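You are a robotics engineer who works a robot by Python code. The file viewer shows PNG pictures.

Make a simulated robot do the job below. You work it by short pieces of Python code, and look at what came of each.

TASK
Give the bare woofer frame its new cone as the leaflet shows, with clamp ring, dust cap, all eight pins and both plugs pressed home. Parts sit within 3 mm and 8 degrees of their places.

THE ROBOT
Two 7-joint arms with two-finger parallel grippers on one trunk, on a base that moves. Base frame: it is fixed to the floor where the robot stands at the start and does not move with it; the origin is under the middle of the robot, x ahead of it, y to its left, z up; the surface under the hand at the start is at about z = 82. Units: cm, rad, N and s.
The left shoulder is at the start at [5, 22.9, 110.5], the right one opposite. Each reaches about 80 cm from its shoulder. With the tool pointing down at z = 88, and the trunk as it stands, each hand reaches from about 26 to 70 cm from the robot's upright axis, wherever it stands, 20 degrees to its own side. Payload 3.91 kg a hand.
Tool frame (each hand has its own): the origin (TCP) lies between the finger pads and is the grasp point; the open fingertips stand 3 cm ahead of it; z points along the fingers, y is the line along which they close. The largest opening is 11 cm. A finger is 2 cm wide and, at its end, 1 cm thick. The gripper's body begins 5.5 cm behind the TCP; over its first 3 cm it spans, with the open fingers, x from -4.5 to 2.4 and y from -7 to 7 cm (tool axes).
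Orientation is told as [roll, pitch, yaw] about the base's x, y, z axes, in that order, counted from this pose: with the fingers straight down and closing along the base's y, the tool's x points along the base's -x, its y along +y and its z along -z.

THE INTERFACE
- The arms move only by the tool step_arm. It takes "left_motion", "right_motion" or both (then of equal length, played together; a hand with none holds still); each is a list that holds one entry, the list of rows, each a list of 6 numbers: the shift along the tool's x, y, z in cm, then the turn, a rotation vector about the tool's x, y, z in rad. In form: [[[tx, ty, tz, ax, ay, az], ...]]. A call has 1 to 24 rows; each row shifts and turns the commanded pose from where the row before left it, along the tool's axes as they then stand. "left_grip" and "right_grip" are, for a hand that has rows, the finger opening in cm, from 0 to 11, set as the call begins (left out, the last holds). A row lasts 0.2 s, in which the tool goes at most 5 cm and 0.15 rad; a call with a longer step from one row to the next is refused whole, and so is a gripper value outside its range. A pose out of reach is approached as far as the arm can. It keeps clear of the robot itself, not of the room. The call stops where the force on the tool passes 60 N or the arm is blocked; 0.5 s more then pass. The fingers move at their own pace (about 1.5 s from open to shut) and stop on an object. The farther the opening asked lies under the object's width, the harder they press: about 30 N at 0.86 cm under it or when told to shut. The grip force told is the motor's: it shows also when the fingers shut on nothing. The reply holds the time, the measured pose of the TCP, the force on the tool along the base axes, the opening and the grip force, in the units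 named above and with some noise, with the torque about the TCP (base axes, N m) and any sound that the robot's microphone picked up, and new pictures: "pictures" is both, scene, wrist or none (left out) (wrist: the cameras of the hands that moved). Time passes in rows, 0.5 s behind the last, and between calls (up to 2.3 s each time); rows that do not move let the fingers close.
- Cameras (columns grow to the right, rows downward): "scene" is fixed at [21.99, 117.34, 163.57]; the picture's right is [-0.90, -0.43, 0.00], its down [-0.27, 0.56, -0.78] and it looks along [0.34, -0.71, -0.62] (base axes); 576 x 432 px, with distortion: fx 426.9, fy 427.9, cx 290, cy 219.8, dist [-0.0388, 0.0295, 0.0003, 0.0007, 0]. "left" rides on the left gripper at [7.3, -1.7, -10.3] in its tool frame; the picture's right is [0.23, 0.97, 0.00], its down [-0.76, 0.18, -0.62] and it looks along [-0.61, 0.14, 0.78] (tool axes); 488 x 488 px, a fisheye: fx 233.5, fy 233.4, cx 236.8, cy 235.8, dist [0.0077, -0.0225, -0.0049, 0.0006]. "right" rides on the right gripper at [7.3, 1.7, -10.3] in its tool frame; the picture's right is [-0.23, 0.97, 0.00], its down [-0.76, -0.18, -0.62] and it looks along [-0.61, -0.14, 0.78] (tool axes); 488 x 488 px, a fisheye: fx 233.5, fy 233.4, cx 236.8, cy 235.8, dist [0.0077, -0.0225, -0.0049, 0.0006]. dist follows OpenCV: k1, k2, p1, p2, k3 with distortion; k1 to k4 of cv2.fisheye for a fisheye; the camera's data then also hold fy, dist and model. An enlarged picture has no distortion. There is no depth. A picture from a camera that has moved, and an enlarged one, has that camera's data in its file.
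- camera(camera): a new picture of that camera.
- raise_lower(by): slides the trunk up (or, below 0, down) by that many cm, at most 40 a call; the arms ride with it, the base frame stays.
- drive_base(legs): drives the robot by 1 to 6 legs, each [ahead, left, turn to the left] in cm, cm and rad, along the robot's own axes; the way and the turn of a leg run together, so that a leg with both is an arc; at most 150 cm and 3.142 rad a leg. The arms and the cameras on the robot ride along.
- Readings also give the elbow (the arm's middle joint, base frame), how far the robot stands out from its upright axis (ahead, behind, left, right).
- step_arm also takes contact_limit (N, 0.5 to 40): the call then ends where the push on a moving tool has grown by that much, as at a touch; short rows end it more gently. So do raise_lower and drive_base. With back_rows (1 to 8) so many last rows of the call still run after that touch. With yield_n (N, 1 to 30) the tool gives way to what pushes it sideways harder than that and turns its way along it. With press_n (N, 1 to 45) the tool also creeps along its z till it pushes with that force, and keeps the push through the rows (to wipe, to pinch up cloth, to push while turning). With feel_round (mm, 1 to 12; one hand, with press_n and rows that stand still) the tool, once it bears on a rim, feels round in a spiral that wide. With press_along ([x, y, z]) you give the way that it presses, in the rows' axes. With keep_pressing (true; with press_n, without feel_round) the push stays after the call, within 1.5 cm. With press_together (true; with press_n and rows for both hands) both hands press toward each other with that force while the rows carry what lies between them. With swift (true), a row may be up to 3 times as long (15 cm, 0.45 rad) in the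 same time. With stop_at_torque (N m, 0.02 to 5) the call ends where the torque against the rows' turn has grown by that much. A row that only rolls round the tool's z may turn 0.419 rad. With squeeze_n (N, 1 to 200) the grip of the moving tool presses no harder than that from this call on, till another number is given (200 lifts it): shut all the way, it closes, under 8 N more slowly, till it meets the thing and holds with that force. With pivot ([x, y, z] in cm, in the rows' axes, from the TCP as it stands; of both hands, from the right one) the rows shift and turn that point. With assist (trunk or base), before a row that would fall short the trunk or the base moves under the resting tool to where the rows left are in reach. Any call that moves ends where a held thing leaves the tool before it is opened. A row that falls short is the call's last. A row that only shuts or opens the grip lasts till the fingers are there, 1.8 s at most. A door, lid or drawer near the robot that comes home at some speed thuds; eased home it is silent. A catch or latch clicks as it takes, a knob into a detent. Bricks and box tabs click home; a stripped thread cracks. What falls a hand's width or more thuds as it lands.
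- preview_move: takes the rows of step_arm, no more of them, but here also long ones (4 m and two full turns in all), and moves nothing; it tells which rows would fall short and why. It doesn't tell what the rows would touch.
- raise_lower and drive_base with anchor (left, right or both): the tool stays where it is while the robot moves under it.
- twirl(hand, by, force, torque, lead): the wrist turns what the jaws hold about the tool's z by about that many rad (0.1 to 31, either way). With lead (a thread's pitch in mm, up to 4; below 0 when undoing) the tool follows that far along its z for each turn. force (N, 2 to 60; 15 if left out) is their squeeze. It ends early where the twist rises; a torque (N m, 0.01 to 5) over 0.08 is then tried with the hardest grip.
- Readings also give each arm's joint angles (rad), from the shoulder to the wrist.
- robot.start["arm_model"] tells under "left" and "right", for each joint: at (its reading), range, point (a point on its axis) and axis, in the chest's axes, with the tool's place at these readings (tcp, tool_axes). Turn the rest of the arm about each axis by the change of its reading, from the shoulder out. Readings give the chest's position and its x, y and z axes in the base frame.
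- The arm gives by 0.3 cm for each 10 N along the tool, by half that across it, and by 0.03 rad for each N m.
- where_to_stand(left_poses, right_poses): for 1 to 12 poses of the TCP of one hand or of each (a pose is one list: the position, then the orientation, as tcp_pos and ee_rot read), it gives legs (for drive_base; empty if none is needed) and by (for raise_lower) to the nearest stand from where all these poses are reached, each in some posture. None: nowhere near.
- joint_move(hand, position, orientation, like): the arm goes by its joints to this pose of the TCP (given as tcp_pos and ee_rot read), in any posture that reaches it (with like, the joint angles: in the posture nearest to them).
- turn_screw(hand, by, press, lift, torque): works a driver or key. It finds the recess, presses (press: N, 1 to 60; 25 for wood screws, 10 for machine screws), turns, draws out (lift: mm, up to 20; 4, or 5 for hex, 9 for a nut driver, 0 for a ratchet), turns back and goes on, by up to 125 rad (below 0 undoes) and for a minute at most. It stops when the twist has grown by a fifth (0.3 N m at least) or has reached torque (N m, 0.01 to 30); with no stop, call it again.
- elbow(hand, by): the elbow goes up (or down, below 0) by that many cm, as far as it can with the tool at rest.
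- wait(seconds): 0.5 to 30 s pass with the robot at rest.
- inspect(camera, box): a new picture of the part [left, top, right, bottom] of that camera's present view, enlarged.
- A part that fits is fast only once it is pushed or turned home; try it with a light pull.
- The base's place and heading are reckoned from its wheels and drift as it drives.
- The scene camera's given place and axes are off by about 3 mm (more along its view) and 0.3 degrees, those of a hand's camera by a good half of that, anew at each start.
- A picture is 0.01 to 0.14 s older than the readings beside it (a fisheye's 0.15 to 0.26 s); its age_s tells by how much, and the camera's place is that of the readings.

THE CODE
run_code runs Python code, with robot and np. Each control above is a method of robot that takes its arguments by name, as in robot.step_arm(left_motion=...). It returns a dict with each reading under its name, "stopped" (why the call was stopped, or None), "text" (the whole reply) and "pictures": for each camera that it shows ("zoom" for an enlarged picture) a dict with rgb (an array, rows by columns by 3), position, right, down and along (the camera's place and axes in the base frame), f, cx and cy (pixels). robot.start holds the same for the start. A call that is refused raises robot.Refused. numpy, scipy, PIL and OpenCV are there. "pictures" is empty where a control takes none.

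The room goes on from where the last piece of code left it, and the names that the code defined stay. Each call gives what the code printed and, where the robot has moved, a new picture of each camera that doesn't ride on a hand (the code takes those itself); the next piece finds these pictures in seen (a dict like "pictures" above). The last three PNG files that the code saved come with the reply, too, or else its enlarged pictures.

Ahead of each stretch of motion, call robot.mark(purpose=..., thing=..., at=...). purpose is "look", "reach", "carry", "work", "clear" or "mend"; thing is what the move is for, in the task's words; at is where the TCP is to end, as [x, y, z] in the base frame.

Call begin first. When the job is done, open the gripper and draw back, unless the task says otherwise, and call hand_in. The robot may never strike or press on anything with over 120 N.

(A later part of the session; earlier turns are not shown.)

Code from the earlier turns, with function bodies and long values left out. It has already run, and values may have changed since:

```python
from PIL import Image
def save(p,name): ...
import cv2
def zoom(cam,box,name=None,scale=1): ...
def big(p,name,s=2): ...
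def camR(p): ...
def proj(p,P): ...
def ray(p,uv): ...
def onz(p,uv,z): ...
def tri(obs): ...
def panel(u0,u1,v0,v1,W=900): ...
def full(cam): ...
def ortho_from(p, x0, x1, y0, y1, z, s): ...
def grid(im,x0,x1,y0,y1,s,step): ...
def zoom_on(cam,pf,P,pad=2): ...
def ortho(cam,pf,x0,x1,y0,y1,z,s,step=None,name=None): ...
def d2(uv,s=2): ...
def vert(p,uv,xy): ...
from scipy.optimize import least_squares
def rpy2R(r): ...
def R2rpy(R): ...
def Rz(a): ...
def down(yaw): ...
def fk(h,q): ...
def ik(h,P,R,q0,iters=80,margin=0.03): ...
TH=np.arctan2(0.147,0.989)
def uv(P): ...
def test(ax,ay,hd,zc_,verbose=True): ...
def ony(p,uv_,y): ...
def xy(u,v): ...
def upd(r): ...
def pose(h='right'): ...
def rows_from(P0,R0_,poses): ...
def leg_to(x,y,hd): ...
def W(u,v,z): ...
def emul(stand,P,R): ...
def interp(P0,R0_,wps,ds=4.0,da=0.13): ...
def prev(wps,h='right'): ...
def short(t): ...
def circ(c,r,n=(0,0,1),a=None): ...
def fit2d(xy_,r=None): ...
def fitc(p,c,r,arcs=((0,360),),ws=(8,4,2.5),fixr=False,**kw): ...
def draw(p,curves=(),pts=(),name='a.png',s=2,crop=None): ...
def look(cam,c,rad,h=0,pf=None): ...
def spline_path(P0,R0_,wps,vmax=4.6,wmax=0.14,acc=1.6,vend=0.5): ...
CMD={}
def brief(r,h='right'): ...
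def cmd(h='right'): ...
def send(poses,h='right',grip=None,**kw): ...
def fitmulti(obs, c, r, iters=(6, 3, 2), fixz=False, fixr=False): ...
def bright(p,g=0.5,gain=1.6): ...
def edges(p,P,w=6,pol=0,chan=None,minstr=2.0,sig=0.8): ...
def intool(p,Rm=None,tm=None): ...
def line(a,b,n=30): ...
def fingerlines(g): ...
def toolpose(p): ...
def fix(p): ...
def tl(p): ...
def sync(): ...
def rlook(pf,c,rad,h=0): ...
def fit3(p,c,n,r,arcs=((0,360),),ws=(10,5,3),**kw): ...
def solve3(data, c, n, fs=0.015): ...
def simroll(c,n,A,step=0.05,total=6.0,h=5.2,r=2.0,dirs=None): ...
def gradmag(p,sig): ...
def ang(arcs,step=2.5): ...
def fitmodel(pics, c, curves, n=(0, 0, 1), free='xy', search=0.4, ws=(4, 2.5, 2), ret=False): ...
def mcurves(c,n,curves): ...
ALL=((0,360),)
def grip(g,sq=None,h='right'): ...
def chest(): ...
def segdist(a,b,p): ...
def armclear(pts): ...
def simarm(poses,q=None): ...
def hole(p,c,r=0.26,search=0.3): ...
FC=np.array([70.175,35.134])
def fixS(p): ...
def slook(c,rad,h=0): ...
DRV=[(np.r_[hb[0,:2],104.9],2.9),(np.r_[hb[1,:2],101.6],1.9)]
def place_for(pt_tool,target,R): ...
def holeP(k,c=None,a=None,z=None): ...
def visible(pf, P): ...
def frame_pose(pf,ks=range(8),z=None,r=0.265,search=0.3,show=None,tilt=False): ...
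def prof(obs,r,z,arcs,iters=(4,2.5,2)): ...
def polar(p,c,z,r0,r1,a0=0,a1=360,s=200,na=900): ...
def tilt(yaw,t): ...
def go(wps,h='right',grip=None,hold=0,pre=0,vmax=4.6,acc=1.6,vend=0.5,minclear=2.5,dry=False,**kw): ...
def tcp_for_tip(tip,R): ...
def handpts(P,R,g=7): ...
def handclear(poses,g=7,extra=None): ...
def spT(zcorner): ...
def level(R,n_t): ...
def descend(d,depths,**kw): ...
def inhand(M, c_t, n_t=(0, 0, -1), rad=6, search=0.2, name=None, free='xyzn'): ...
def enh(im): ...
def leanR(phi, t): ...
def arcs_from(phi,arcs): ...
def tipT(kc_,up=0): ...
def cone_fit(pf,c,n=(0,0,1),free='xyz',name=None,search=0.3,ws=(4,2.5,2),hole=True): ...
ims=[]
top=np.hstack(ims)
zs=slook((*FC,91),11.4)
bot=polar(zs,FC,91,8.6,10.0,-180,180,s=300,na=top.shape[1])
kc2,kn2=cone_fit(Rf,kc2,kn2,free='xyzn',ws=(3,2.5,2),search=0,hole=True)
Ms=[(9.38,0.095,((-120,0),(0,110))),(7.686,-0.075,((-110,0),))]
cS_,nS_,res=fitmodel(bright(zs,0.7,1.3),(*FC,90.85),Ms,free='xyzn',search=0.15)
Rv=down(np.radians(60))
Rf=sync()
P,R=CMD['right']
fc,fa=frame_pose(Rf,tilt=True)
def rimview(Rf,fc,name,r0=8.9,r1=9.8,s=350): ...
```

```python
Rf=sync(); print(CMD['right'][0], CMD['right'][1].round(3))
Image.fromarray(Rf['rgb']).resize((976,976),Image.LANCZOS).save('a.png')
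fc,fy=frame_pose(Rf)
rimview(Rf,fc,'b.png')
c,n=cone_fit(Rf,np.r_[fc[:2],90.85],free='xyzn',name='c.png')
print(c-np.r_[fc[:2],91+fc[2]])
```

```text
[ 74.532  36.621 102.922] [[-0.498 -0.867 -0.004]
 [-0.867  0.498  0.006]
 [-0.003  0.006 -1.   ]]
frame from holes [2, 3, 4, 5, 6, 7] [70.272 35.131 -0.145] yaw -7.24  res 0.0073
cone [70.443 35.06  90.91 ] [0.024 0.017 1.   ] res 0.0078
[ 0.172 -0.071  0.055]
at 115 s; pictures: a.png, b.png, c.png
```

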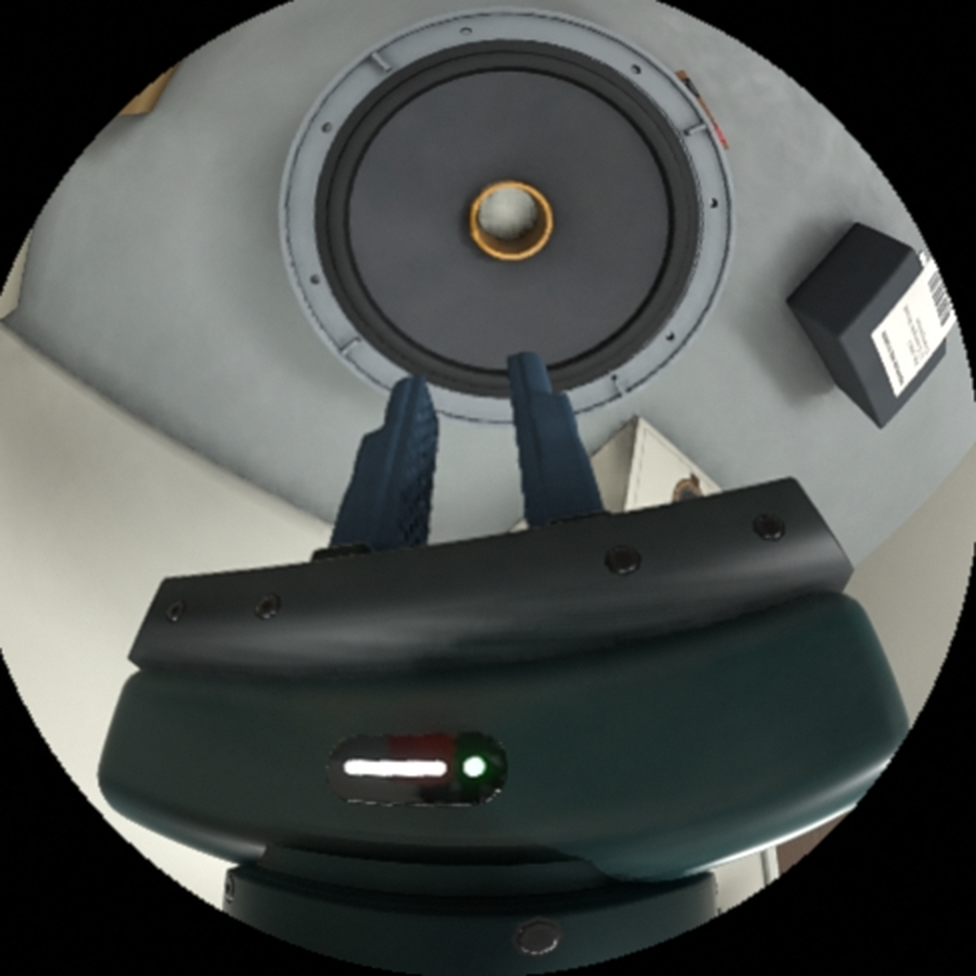

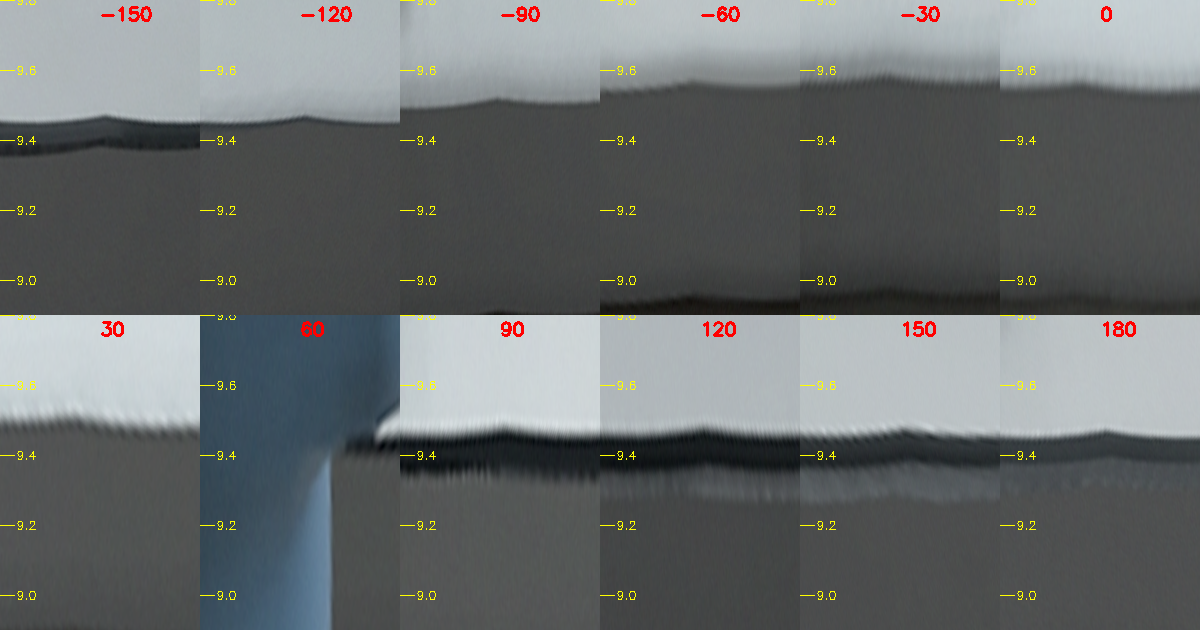

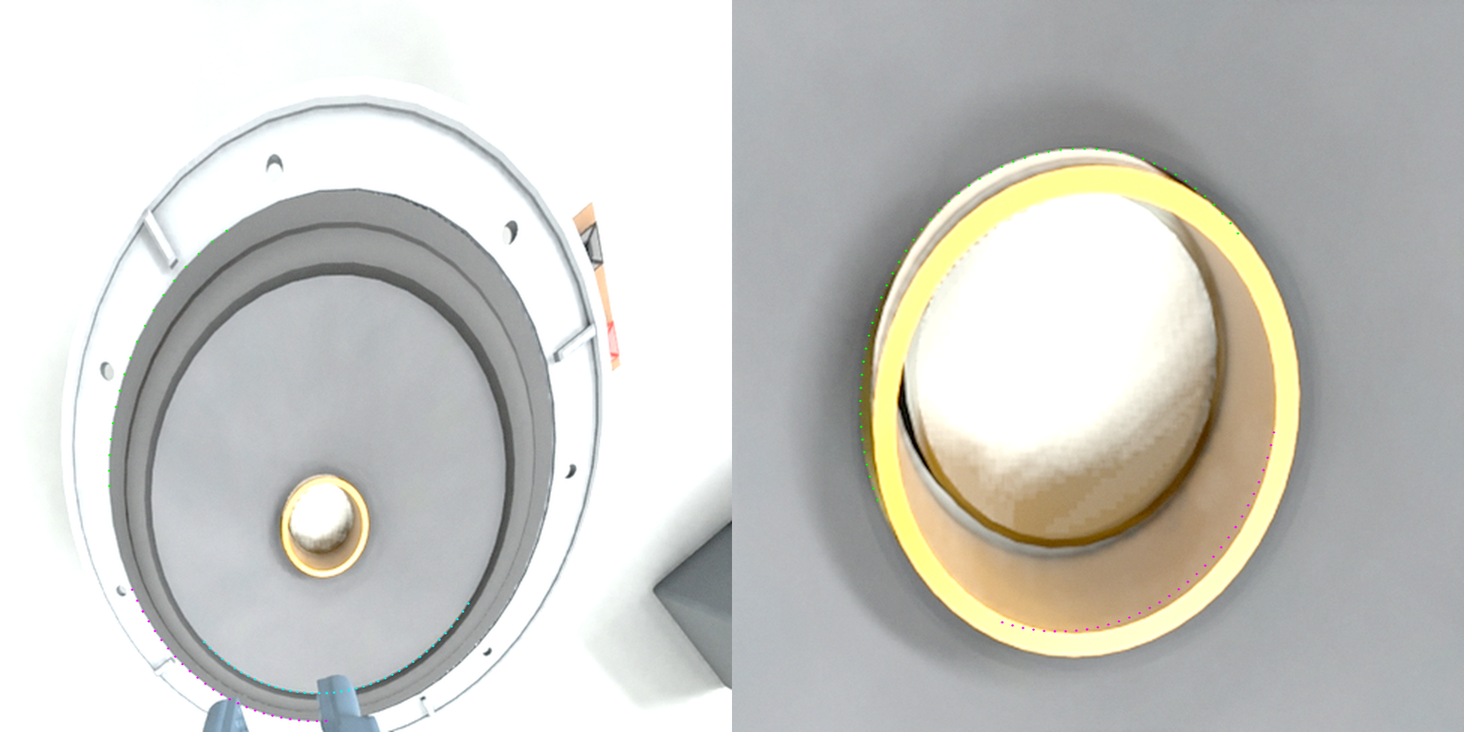

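```python
zz=rlook(Rf,np.r_[fc[:2],89.42+fc[2]],2.7)
cc,_,res=fitmodel(zz,np.r_[fc[:2],89.42+fc[2]],[(1.8,0,ALL),(2.0,0,ALL)],free='xyz',search=0.2); print('coil top rel',(cc-np.r_[fc[:2],fc[2]]).round(3),res)
azp=np.radians(150); ep=np.array([np.cos(azp),np.sin(azp),0])
Rn=down(np.radians(60))
Pn=np.r_[FC,93.95]+4.7*ep
robot.mark(purpose='mend',thing='cone',at=Pn.tolist())
r=go([(Pn+[0,0,2.5]-1.0*ep,Rn),(Pn,Rn)],hold=2,contact_limit=None) if False else go([(Pn+[0,0,2.5]-1.0*ep,Rn),(Pn,Rn)],hold=2,dry=True)
```

```text
coil top rel [ 0.062 -0.074 89.458] 0.002093189634681858
8 rows; clear 3.6 q [ 1.17  0.93 -1.33  1.45  1.35 -1.46  0.57] elbow [ 65.5   7.6 116.6] max elbow z 120.0 every row is in reach
at 115 s; pictures: scene, 614_zoom.png
```

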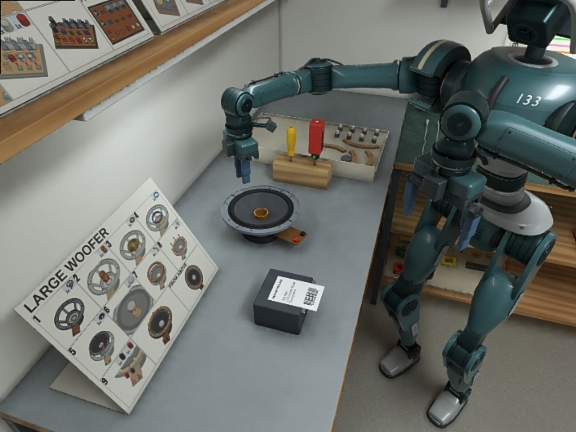

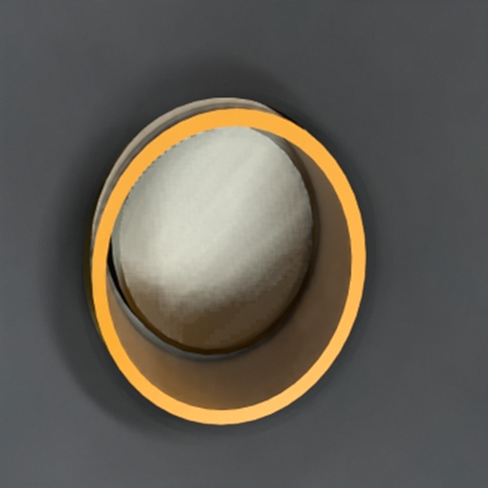

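```python
r=go([(Pn+[0,0,2.5]-1.0*ep,Rn),(Pn,Rn)],hold=2)
Rf=sync(); Image.fromarray(Rf['rgb']).resize((976,976),Image.LANCZOS).save('a.png')
fc,fy=frame_pose(Rf); print(CMD['right'][0]-np.r_[fc[:2],91+fc[2]])
tip=CMD['right'][0]+[0,0,-3]+2*ep
z=rlook(Rf,tip,2.5); Image.fromarray(bright(z)['rgb']).resize((976,976),Image.LANCZOS).save('b.png')
```

```text
t 116.4 right pos [66.02, 37.44, 93.96] rot [0.002, 0.008, 1.047] F [-1.1, -0.4, 0.2] T [0.03, 0.05, 0.02] gap 2.47 gf 0.0 elbow [65.32, 7.3, 116.87] q [1.148, 0.923, -1.306, 1.442, 1.337, -1.47, 0.562] chest z 124.5
   left_mean force: [0.15, 0.04, 0.01]
   right_mean force: [0.07, -0.1, -0.14]
   right joints allow a turn about the tool's z of: [2.443, -3.491]
   off cmd [-0.08 -0.04  0.01] [-0.006  0.006 -0.   ]
frame from holes [3, 4, 5, 6, 7] [70.213 35.129  0.016] yaw -7.35  res 0.0054
[-4.195  2.284  3.036]
at 116 s; pictures: scene, a.png, b.png
```

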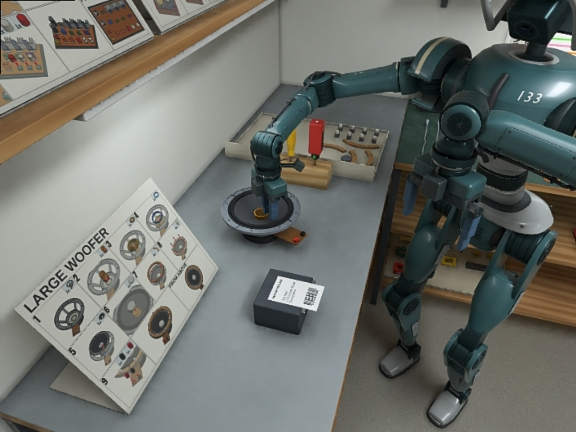

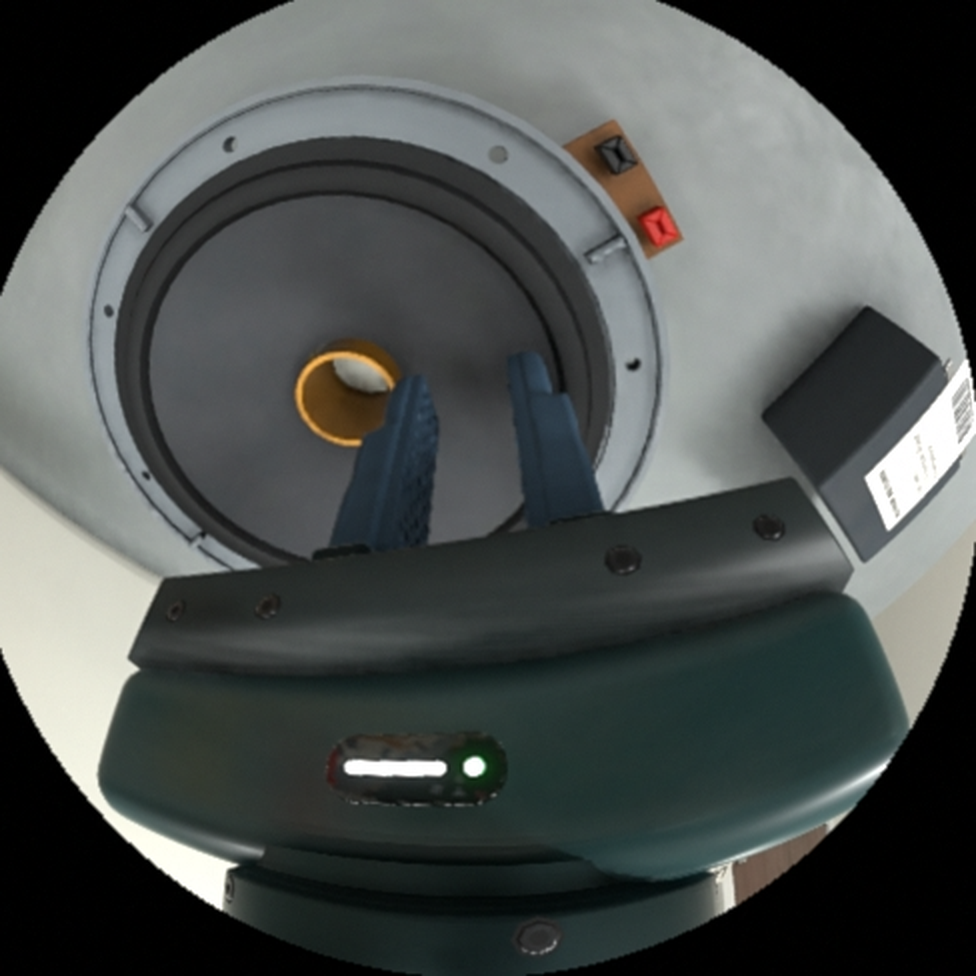

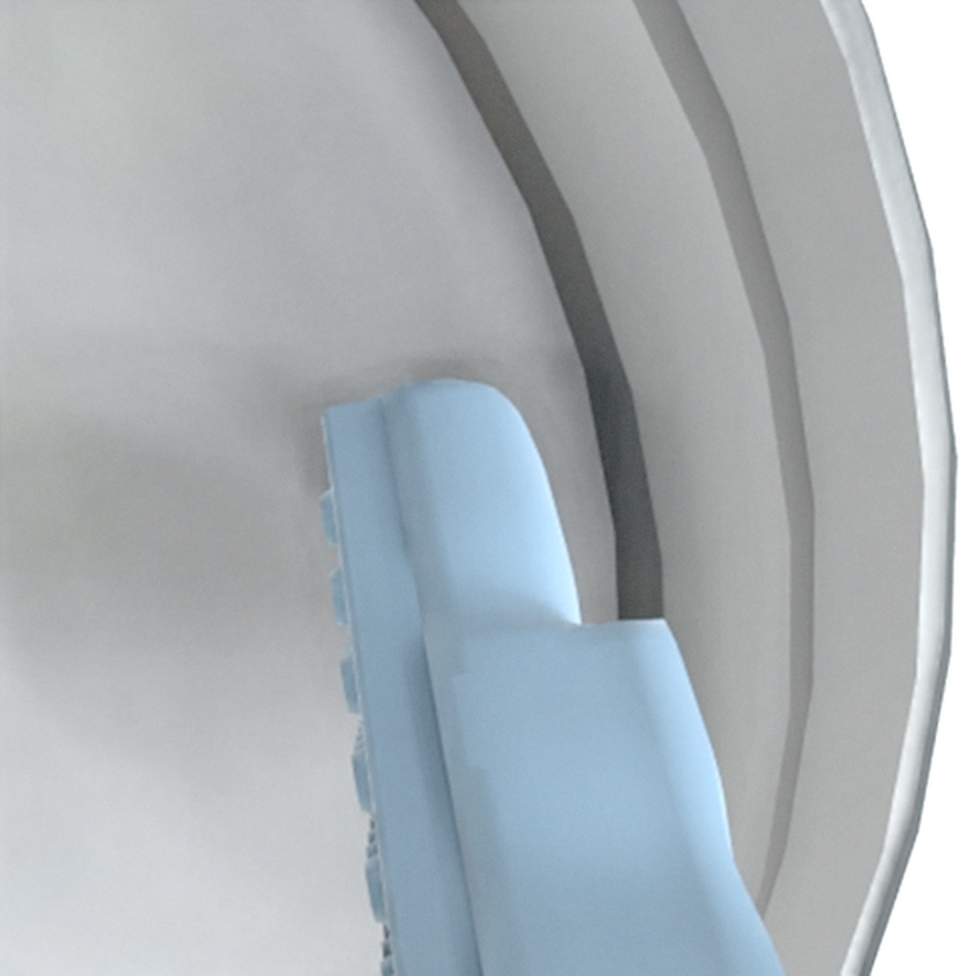

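```python
SK1=rlook(Rf,[56.9,36.8,87.1],3.5); SKfc=fc.copy(); Image.fromarray(SK1['rgb']).resize((976,976),Image.LANCZOS).save('b.png')
P,R=cmd()
robot.mark(purpose='mend',thing='cone',at=(P+0.8*ep).tolist())
r=send([(P+d*ep-[0,0,0.06],R) for d in (0.2,0.35,0.5,0.6,0.7,0.8,0.88,0.88)],contact_limit=2.0)
Rf=sync(); fc,fy=frame_pose(Rf); print(CMD['right'][0]-np.r_[fc[:2],91+fc[2]]); rimview(Rf,fc,'a.png')
```

```text
t 118.6 right pos [65.3, 37.67, 94.02] rot [0.0, 0.008, 1.047] F [0.9, 0.4, 0.5] T [-0.01, -0.04, 0.0] gap 2.43 gf 0.0 elbow [65.22, 7.99, 116.37] q [1.148, 0.911, -1.304, 1.45, 1.33, -1.475, 0.583] chest z 124.5
   right joints allow a turn about the tool's z of: [2.443, -3.491]
   stopped in row 8 (right hand): the force on the tool changed by as much as was asked; the commanded pose now lies on the row's line, as far along as the tool got
frame from holes [3, 4, 5, 6, 7] [70.231 35.133 -0.081] yaw -7.33  res 0.0035
[-4.879  2.657  3.059]
at 119 s; pictures: scene, b.png, a.png
```

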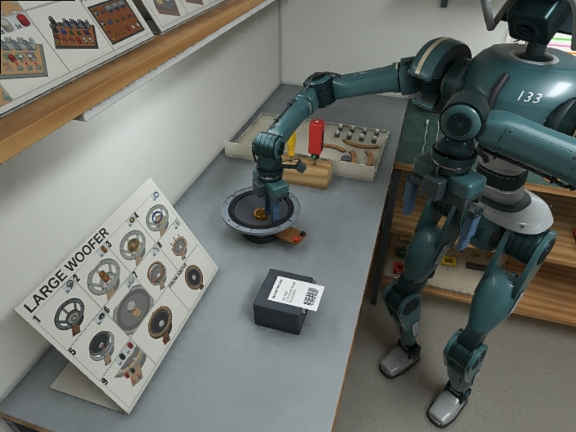

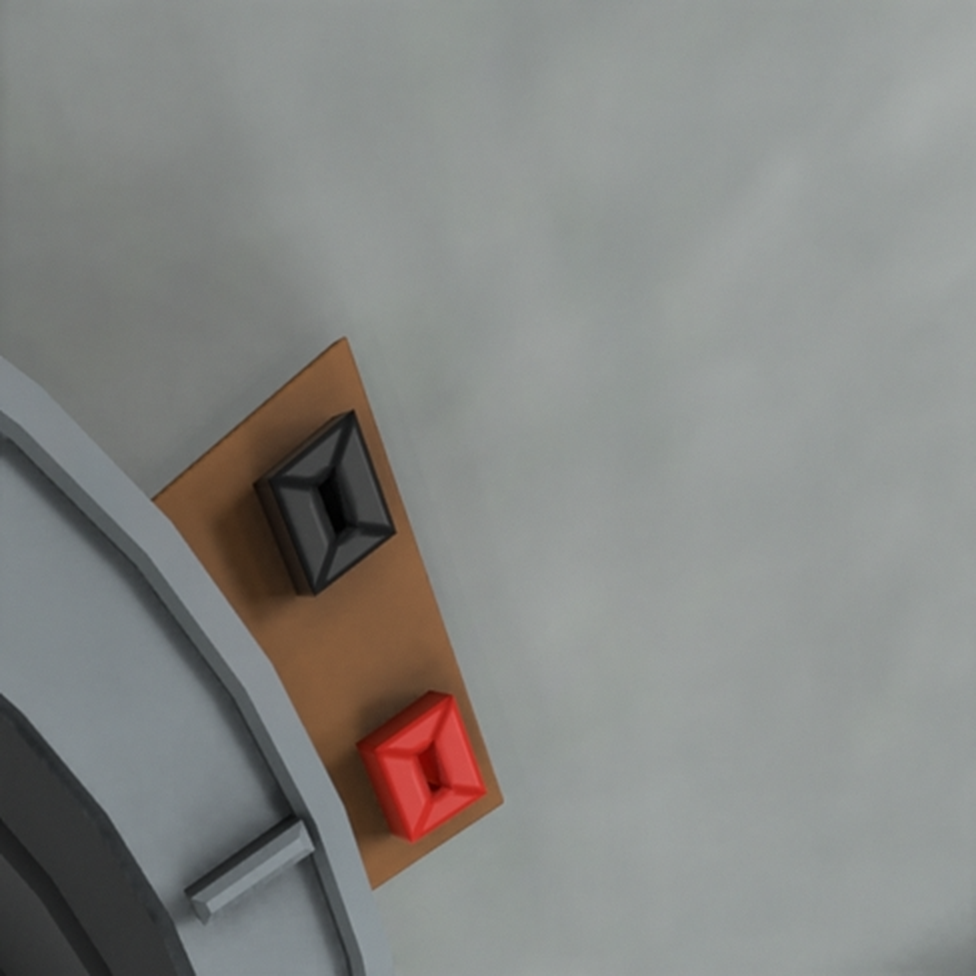

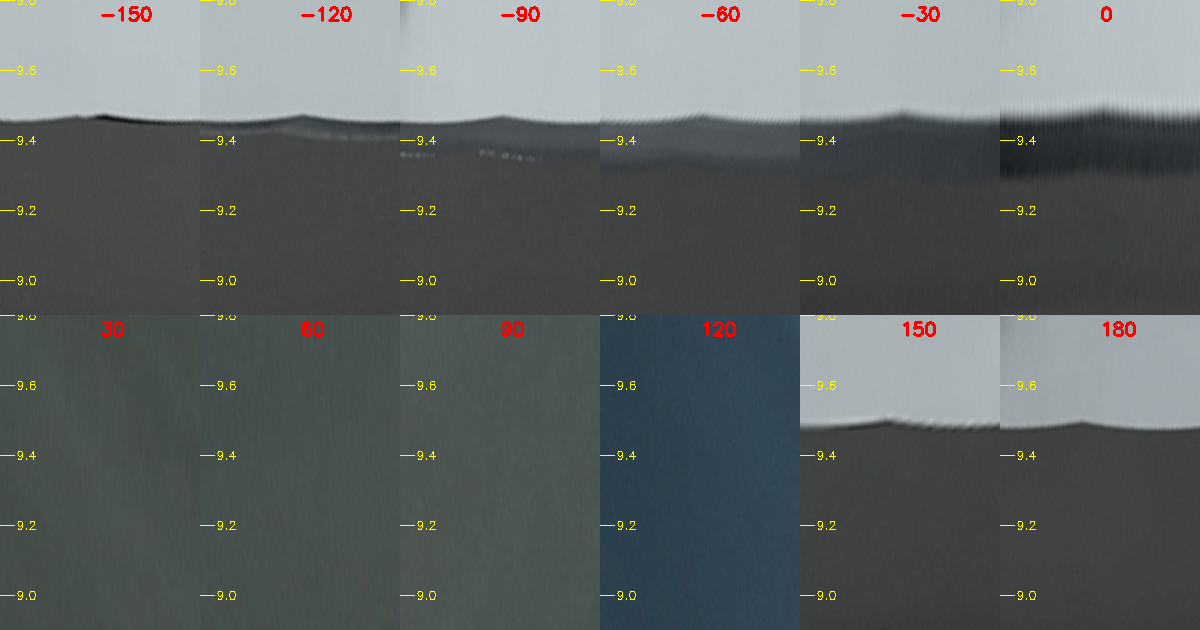

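```python
P,R=cmd()
capg=np.array([82,-3.3,83.0]); print(uv(capg))
Rc=down(TH+np.pi/2)
wps=[(P-0.5*ep+[0,0,2.0],R),(W(78,17,102),down(np.radians(72))),(W(86,-3,104.5),down(np.radians(88))),(W(82,-15,100),Rc),(np.r_[capg[:2],92.5],Rc)]
ps=go(wps,hold=2,dry=True); print(handclear(ps,6.5))
z=slook(capg,7); Image.fromarray(z['rgb']).resize((900,int(900*z['rgb'].shape[0]/z['rgb'].shape[1])),Image.LANCZOS).save('a.png')
z=rlook(Rf,np.r_[fc[:2]+9.4*np.array([np.cos(2.9),np.sin(2.9)]),91],2.5); Image.fromarray(bright(z)['rgb']).resize((900,900),Image.LANCZOS).save('b.png')
```

```text
(np.float64(80.62378494575113), np.float64(-15.319768308341862))
18 rows; clear 4.0 q [ 1.07  1.85 -1.69  1.47  1.8  -1.   -1.06] elbow [ 60.7 -17.3 127.4] max elbow z 128.4 every row is in reach
0.3
at 119 s; pictures: scene, a.png, b.png
```

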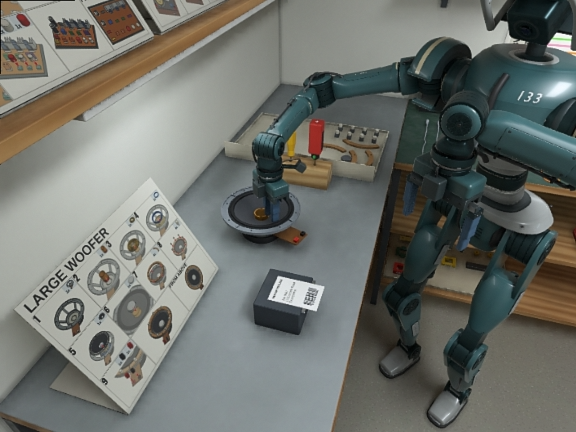

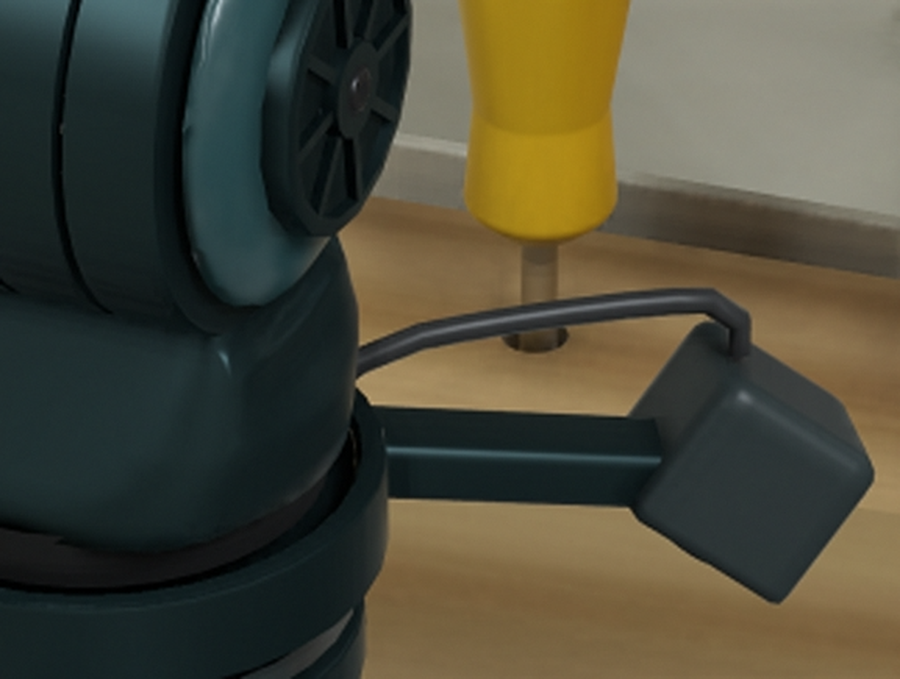

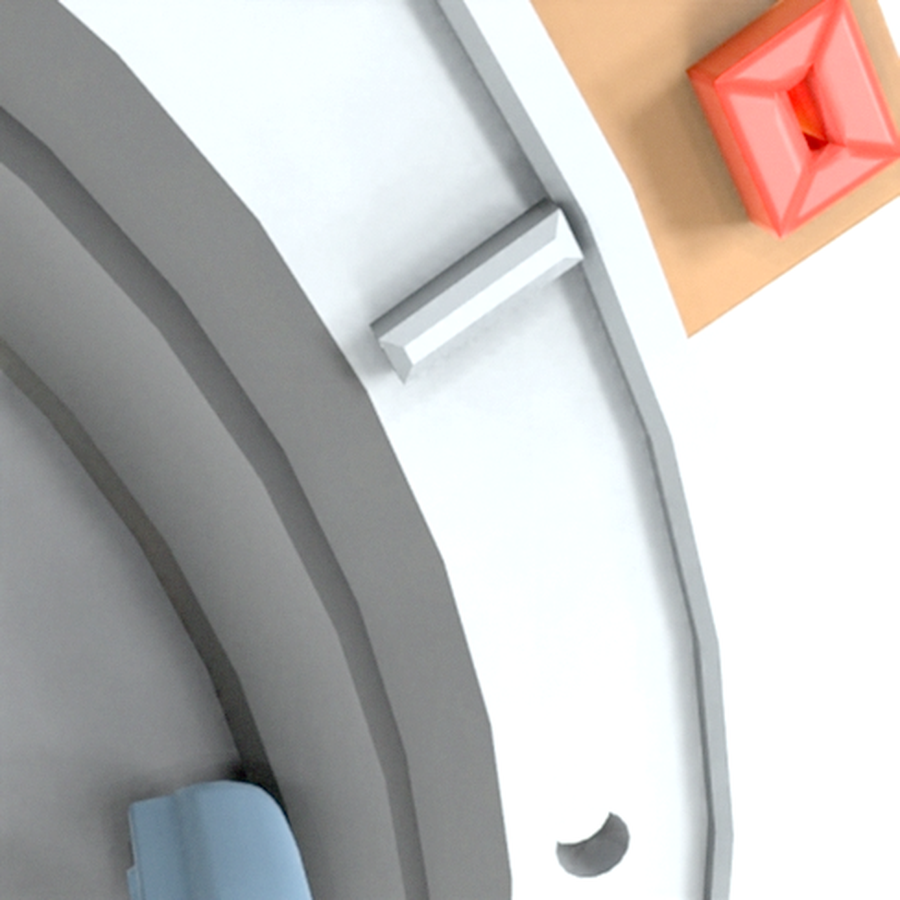

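```python
print(DRV)
for p_ in ps: print(np.round(uv(p_[0]),1),p_[0][2].round(1),handclear([p_],6.5))
print(handclear([(np.r_[capg[:2],85.8],Rc)],6.5))
```

```text
[(array([ 67.641,   3.608, 104.9  ]), 2.9), (array([ 76.2  ,   4.859, 101.6  ]), 1.9)]
[70.4 27.6] 95.2 23.3
[71.5 26.5] 97.5 21.9
[73.8 23.5] 99.7 18.8
[76.2 19.9] 101.2 15.8
[78.5 16.1] 102.2 13.6
[80.8 12.3] 103.0 11.6
[83.   8.3] 103.6 10.6
[84.9  4.2] 104.1 9.8
[86.  -0.1] 104.4 6.2
[85.7 -4.7] 104.4 3.0
[84.5 -9. ] 103.6 2.0
[ 83.1 -13. ] 102.0 3.9
[ 81.6 -15.2] 98.6 3.6
[ 81.  -15.3] 95.0 2.0
[ 80.7 -15.3] 93.0 0.3
[ 80.6 -15.3] 92.5 0.3
[ 80.6 -15.3] 92.5 0.3
[ 80.6 -15.3] 92.5 0.3
0.3
at 119 s; pictures: none, as the robot has not moved
```

```python
for dy in (0,8,14):
    for t in (-0.14,-0.1,0,0.1,0.14):
        Rt=tilt(TH+np.radians(90+dy),t); 
        print(dy,t,[handclear([(tcp_for_tip(np.r_[capg[:2],z],Rt),Rt)],6.0) for z in (82.9,86,89.5)],Rt[:,2].round(2))
```

```text
0 -0.14 [0.0, 0.0, 0.0] [ 0.02 -0.14 -0.99]
0 -0.1 [0.0, 0.0, 0.0] [ 0.01 -0.1  -1.  ]
0 0 [0.3, 0.3, 0.3] [ 0.  0. -1.]
0 0.1 [1.4, 1.4, 1.4] [-0.01  0.1  -1.  ]
0 0.14 [1.9, 1.9, 1.9] [-0.02  0.14 -0.99]
8 -0.14 [0.0, 0.0, 0.2] [ 0.04 -0.13 -0.99]
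8 -0.1 [0.2, 0.2, 0.4] [ 0.03 -0.1  -1.  ]
8 0 [1.3, 1.3, 1.3] [ 0.  0. -1.]
8 0.1 [2.3, 2.3, 2.3] [-0.03  0.1  -1.  ]
8 0.14 [2.8, 2.8, 2.8] [-0.04  0.13 -0.99]
14 -0.14 [0.5, 0.5, 0.8] [ 0.05 -0.13 -0.99]
14 -0.1 [0.8, 0.8, 1.0] [ 0.04 -0.09 -1.  ]
14 0 [1.8, 1.8, 1.8] [ 0.  0. -1.]
14 0.1 [2.8, 2.8, 2.8] [-0.04  0.09 -1.  ]
14 0.14 [3.2, 3.2, 3.3] [-0.05  0.13 -0.99]
at 119 s; pictures: none, as the robot has not moved
```

```python
P,R=cmd()
Rc=tilt(TH+np.radians(100),0.1)
Ph=tcp_for_tip(np.r_[capg[:2],89.3],Rc)
wps=[(P-0.6*ep+[0,0,2.0],R),(W(79,17,102),down(np.radians(74))),(W(87.5,-4,105),tilt(np.radians(95),0.06)),(W(83.5,-16,101),Rc),(Ph,Rc)]
ps=go(wps,hold=2,dry=True); print([handclear([p_],6.2) for p_ in ps])
if handclear(ps,6.2)>2:
    robot.mark(purpose='reach',thing='dust cap',at=Ph.tolist())
    # first lift the fingertip out of the roll, then open on the way
    send(ps[:3]); r=send(ps[3:],grip=6.2)
    Rf=sync(); Image.fromarray(Rf['rgb']).resize((976,976),Image.LANCZOS).save('a.png')
    z=rlook(Rf,capg,3.5); Image.fromarray(z['rgb']).resize((976,976),Image.LANCZOS).save('b.png') ; CP1=z
```

```text
19 rows; clear 4.0 q [ 1.1   1.86 -1.74  1.42  1.95 -0.97 -1.38] elbow [ 60.5 -17.7 127.3] max elbow z 128.0 every row is in reach
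[23.3, 21.8, 18.9, 16.3, 14.4, 12.2, 11.4, 11.0, 7.9, 5.4, 4.1, 4.5, 7.1, 5.3, 3.4, 2.6, 2.6, 2.6, 2.6]
t 119.6 right pos [69.78, 34.36, 99.41] rot [0.005, 0.007, 1.157] F [-0.1, -0.8, 0.1] T [-0.03, 0.0, 0.01] gap 2.50 gf 0.0 elbow [66.3, 4.39, 118.79] q [1.21, 1.045, -1.246, 1.48, 1.398, -1.567, 0.363] chest z 124.5
   right joints allow a turn about the tool's z of: [2.618, -3.316]
   off cmd [-0.02  0.03 -0.11] [-0.002  0.006 -0.002]
t 122.9 right pos [82.09, -3.53, 92.33] rot [-0.002, -0.094, 1.892] F [-0.2, -0.1, 0.7] T [0.02, 0.02, 0.02] gap 6.19 gf 0.0 elbow [60.21, -17.33, 127.4] q [1.065, 1.857, -1.709, 1.422, 1.951, -0.96, -1.368] chest z 124.3
   left_mean force: [-0.1, -0.46, -0.28]
   right_mean force: [0.2, -0.03, -0.61]
   right joints allow a turn about the tool's z of: [4.363, -1.571]
   off cmd [-0.    0.05  0.04] [-0.005 -0.004 -0.001]
at 123 s; pictures: scene, a.png, b.png
```

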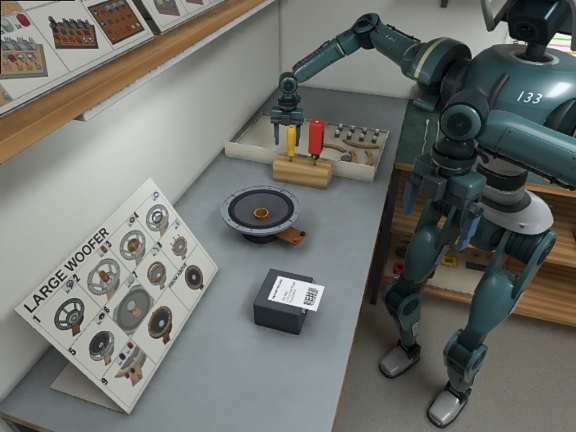

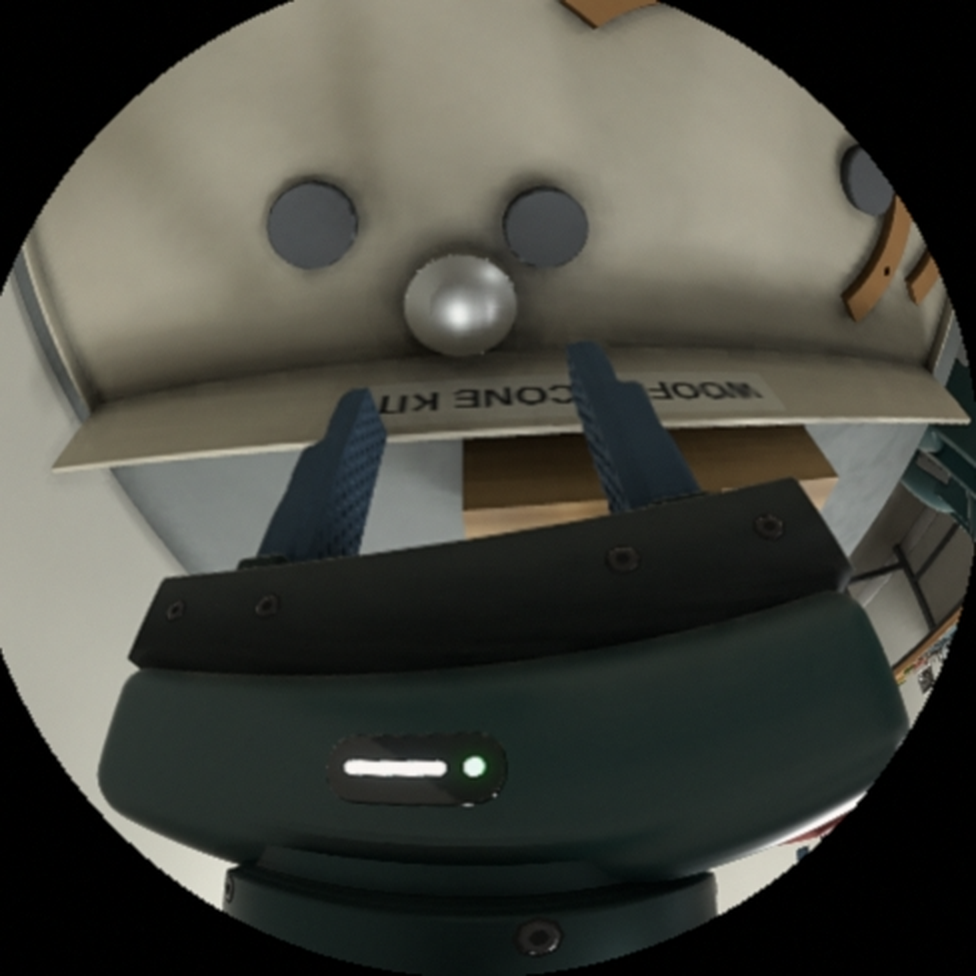

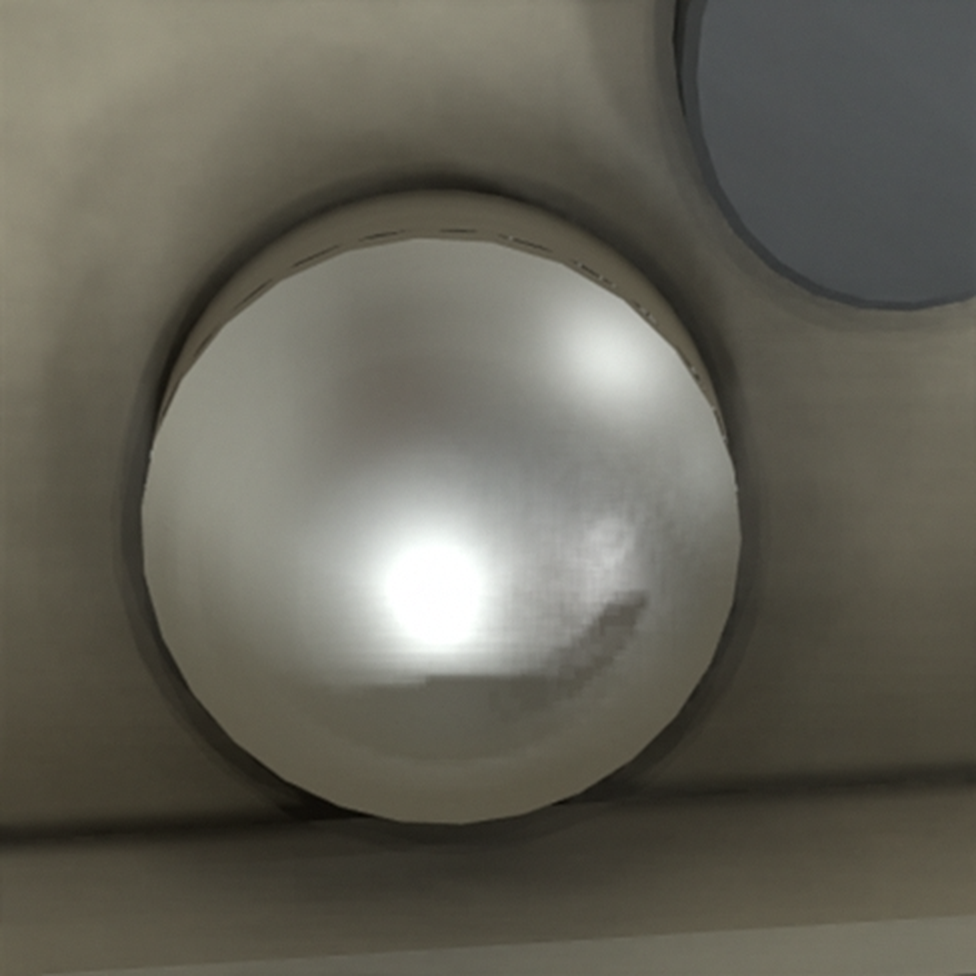

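```python
s=976/CP1['rgb'].shape[1]; print(CP1['rgb'].shape)
top=np.array([[143,520],[440,238],[740,535],[455,824],[222,325],[652,335],[200,715],[668,735]])/s
bot=np.array([[440,189],[330,210],[560,213],[240,272],[650,275]])/s
def f(v):
    a=onz(CP1,top,82.6+v[3]); b=onz(CP1,bot,82.6)
    return np.r_[np.linalg.norm(a[:,:2]-v[:2],axis=1)-v[2],np.linalg.norm(b[:,:2]-v[:2],axis=1)-v[2]]
o=least_squares(f,[82,-3.3,2.25,0.7]); print(o.x.round(3),o.fun.round(3))
# tray wall foot and top
print([np.round(uv(p),2) for p in onz(CP1,np.array([[50,836],[900,775]])/s,82.6)])
s2=2.0
print([np.round(uv(p),2) for p in onz(Rf,np.array([[200,455],[440,436],[750,424]])/s2,88.4)])
```

```text
(488, 488, 3)
[82.42  -3.573  2.358  1.189] [-0.023  0.018 -0.013 -0.038  0.025 -0.037  0.038  0.032 -0.007 -0.007  0.013 -0.025  0.025]
[array([ 84.8 , -12.78]), array([ 77.08, -12.88])]
[array([ 92.56, -12.53]), array([ 81.99, -12.6 ]), array([ 69.12, -12.57])]
at 123 s; pictures: none, as the robot has not moved
```

```python
z=bright(CP1)
c0=np.array([82.42,-3.573,82.6]); d=z['position']-c0; az=np.arctan2(d[1],d[0]); print(z['position'],np.degrees(az))
v=np.array([82.42,-3.573,2.35,1.15])
for w in (5,3,2):
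    e1,ok1=edges(z,circ(np.r_[v[:2],82.6+v[3]],v[2],a=np.radians(np.arange(0,360,2.))),w); e2,ok2=edges(z,circ(np.r_[v[:2],82.6],v[2],a=az+np.radians(np.arange(-55,55,2.))),w+2)
    top=e1[ok1]; bot=e2[ok2]
    def f(v):
        a=onz(z,top,82.6+v[3]); b=onz(z,bot,82.6)
        return np.r_[np.linalg.norm(a[:,:2]-v[:2],axis=1)-v[2],np.linalg.norm(b[:,:2]-v[:2],axis=1)-v[2]]
    o=least_squares(f,v,loss='cauchy',f_scale=0.015); v=o.x; print(v.round(3),np.median(abs(o.fun)).round(4))
draw(z,[circ(np.r_[v[:2],82.6+v[3]],v[2]),circ(np.r_[v[:2],82.6],v[2])],np.vstack([top,bot])[::3],'a.png')
capv=v.copy(); print(uv(np.r_[v[:2],0]))
# leaflet step 6
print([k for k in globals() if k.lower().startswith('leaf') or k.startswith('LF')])
```

```text
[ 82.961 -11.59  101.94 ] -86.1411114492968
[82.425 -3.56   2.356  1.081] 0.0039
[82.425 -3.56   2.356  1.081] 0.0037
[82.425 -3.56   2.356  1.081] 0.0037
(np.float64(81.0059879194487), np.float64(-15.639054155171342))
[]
at 123 s; pictures: a.png
```

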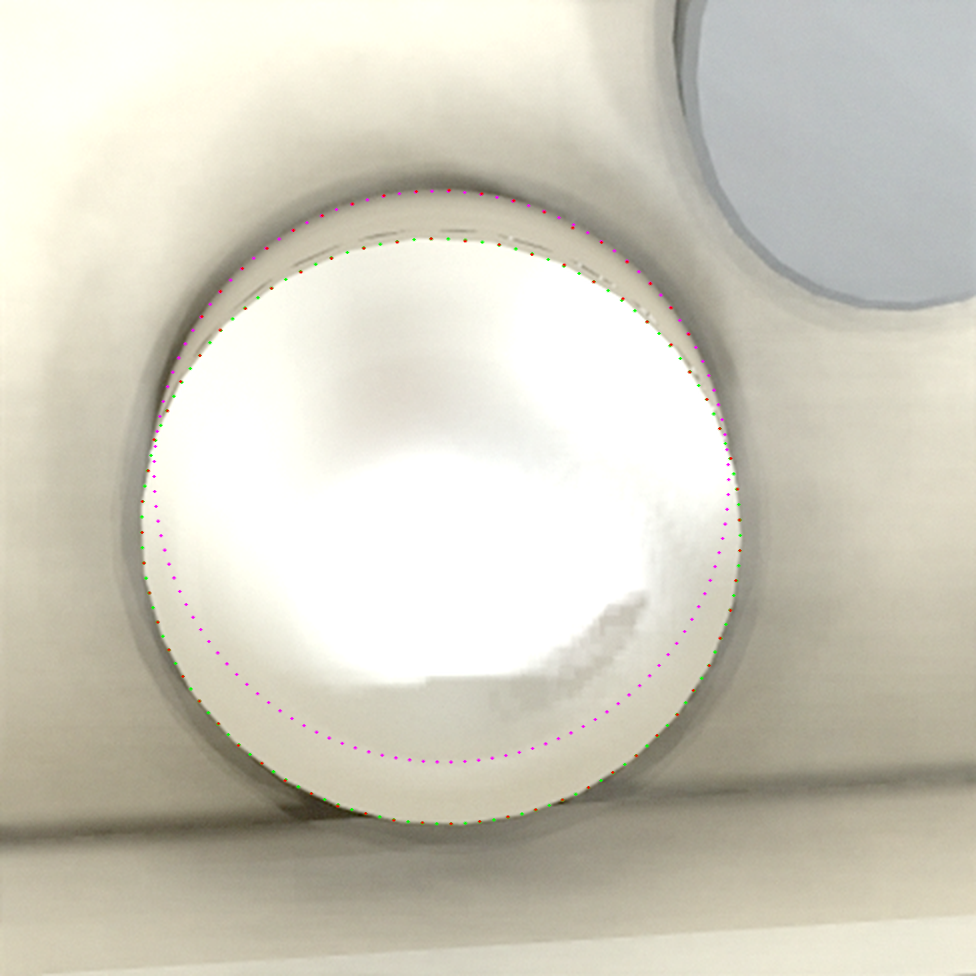

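```python
P,R=cmd()
Pg=tcp_for_tip(np.r_[capv[:2],83.05],Rc)
robot.mark(purpose='reach',thing='dust cap',at=Pg.tolist())
r=go([(Pg+[0,0,2.0],Rc),(Pg+[0,0,1.0],Rc)],hold=2,vend=0.6)
Rf=sync(); z=bright(rlook(Rf,np.r_[capv[:2],83.3],4.6))
c,_,res=fitmodel(z,np.r_[capv[:2],82.6+1.081],[(2.356,0,ALL)],free='xyz',search=0.3); print(c.round(3),res,CMD['right'][0]+3*CMD['right'][1][:,2])
draw(z,[circ(c,2.356)],[],'a.png')
```

```text
t 124.2 right pos [82.4, -3.92, 86.82] rot [0.001, -0.104, 1.892] F [0.1, 0.0, 0.4] T [0.01, 0.02, 0.03] gap 6.19 gf 0.0 elbow [62.34, -15.03, 125.48] q [1.049, 1.737, -1.869, 1.29, 2.1, -0.82, -1.485] chest z 124.3
   left_mean force: [-0.44, -0.31, -0.24]
   right_mean force: [0.09, -0.24, -0.02]
   right joints allow a turn about the tool's z of: [4.538, -1.571]
   off cmd [-0.12 -0.08 -0.22] [ 0.003  0.002 -0.001]
[82.254 -3.677 83.537] 0.004073776993406053 [82.224 -3.644 83.874]
at 124 s; pictures: scene, a.png
```

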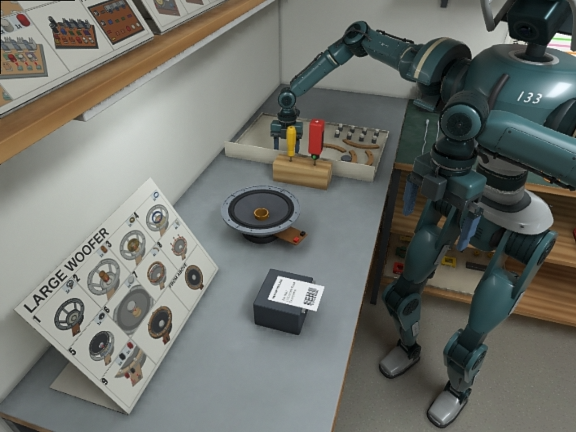

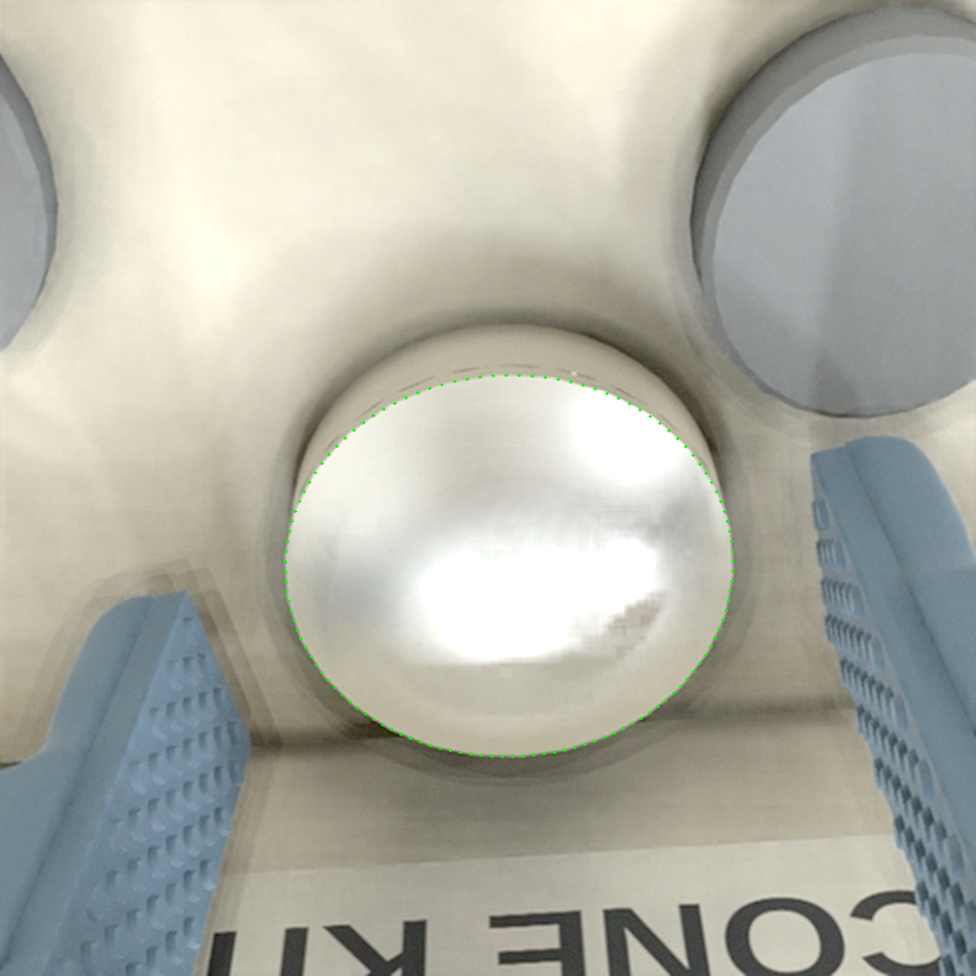

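```python
capc=c.copy(); fl=c[2]-1.081
zd=bright(rlook(Rf,[79.4,-7.6,83],2.8)); Image.fromarray(zd['rgb']).resize((976,976),Image.LANCZOS).save('a.png')
for h in (0.3,0.6,0.9):
    pts=onz(z,np.array([[715,250],[790,390],[870,415],[960,395],[800,95],[920,52]])/2,fl+h); print(h,fit2d(pts[:,:2]))
P,R=cmd()
for g in (6.2,5.4):
    print(g,[(P+R@np.array([1,y,3])).round(2) for y in (g/2,g/2+1)])
```

```text
0.3 (array([78.876, -7.217]), np.float64(1.7192429370796354), np.float64(0.028394128449276912))
0.6 (array([78.974, -7.326]), np.float64(1.6812099582373812), np.float64(0.02778194796028577))
0.9 (array([79.071, -7.435]), np.float64(1.6431724529957679), np.float64(0.0271737926854827))
6.2 [array([79.6 , -5.57, 83.77]), array([78.65, -5.88, 83.77])]
5.4 [array([79.98, -5.44, 83.77]), array([79.03, -5.76, 83.77])]
at 124 s; pictures: a.png
```

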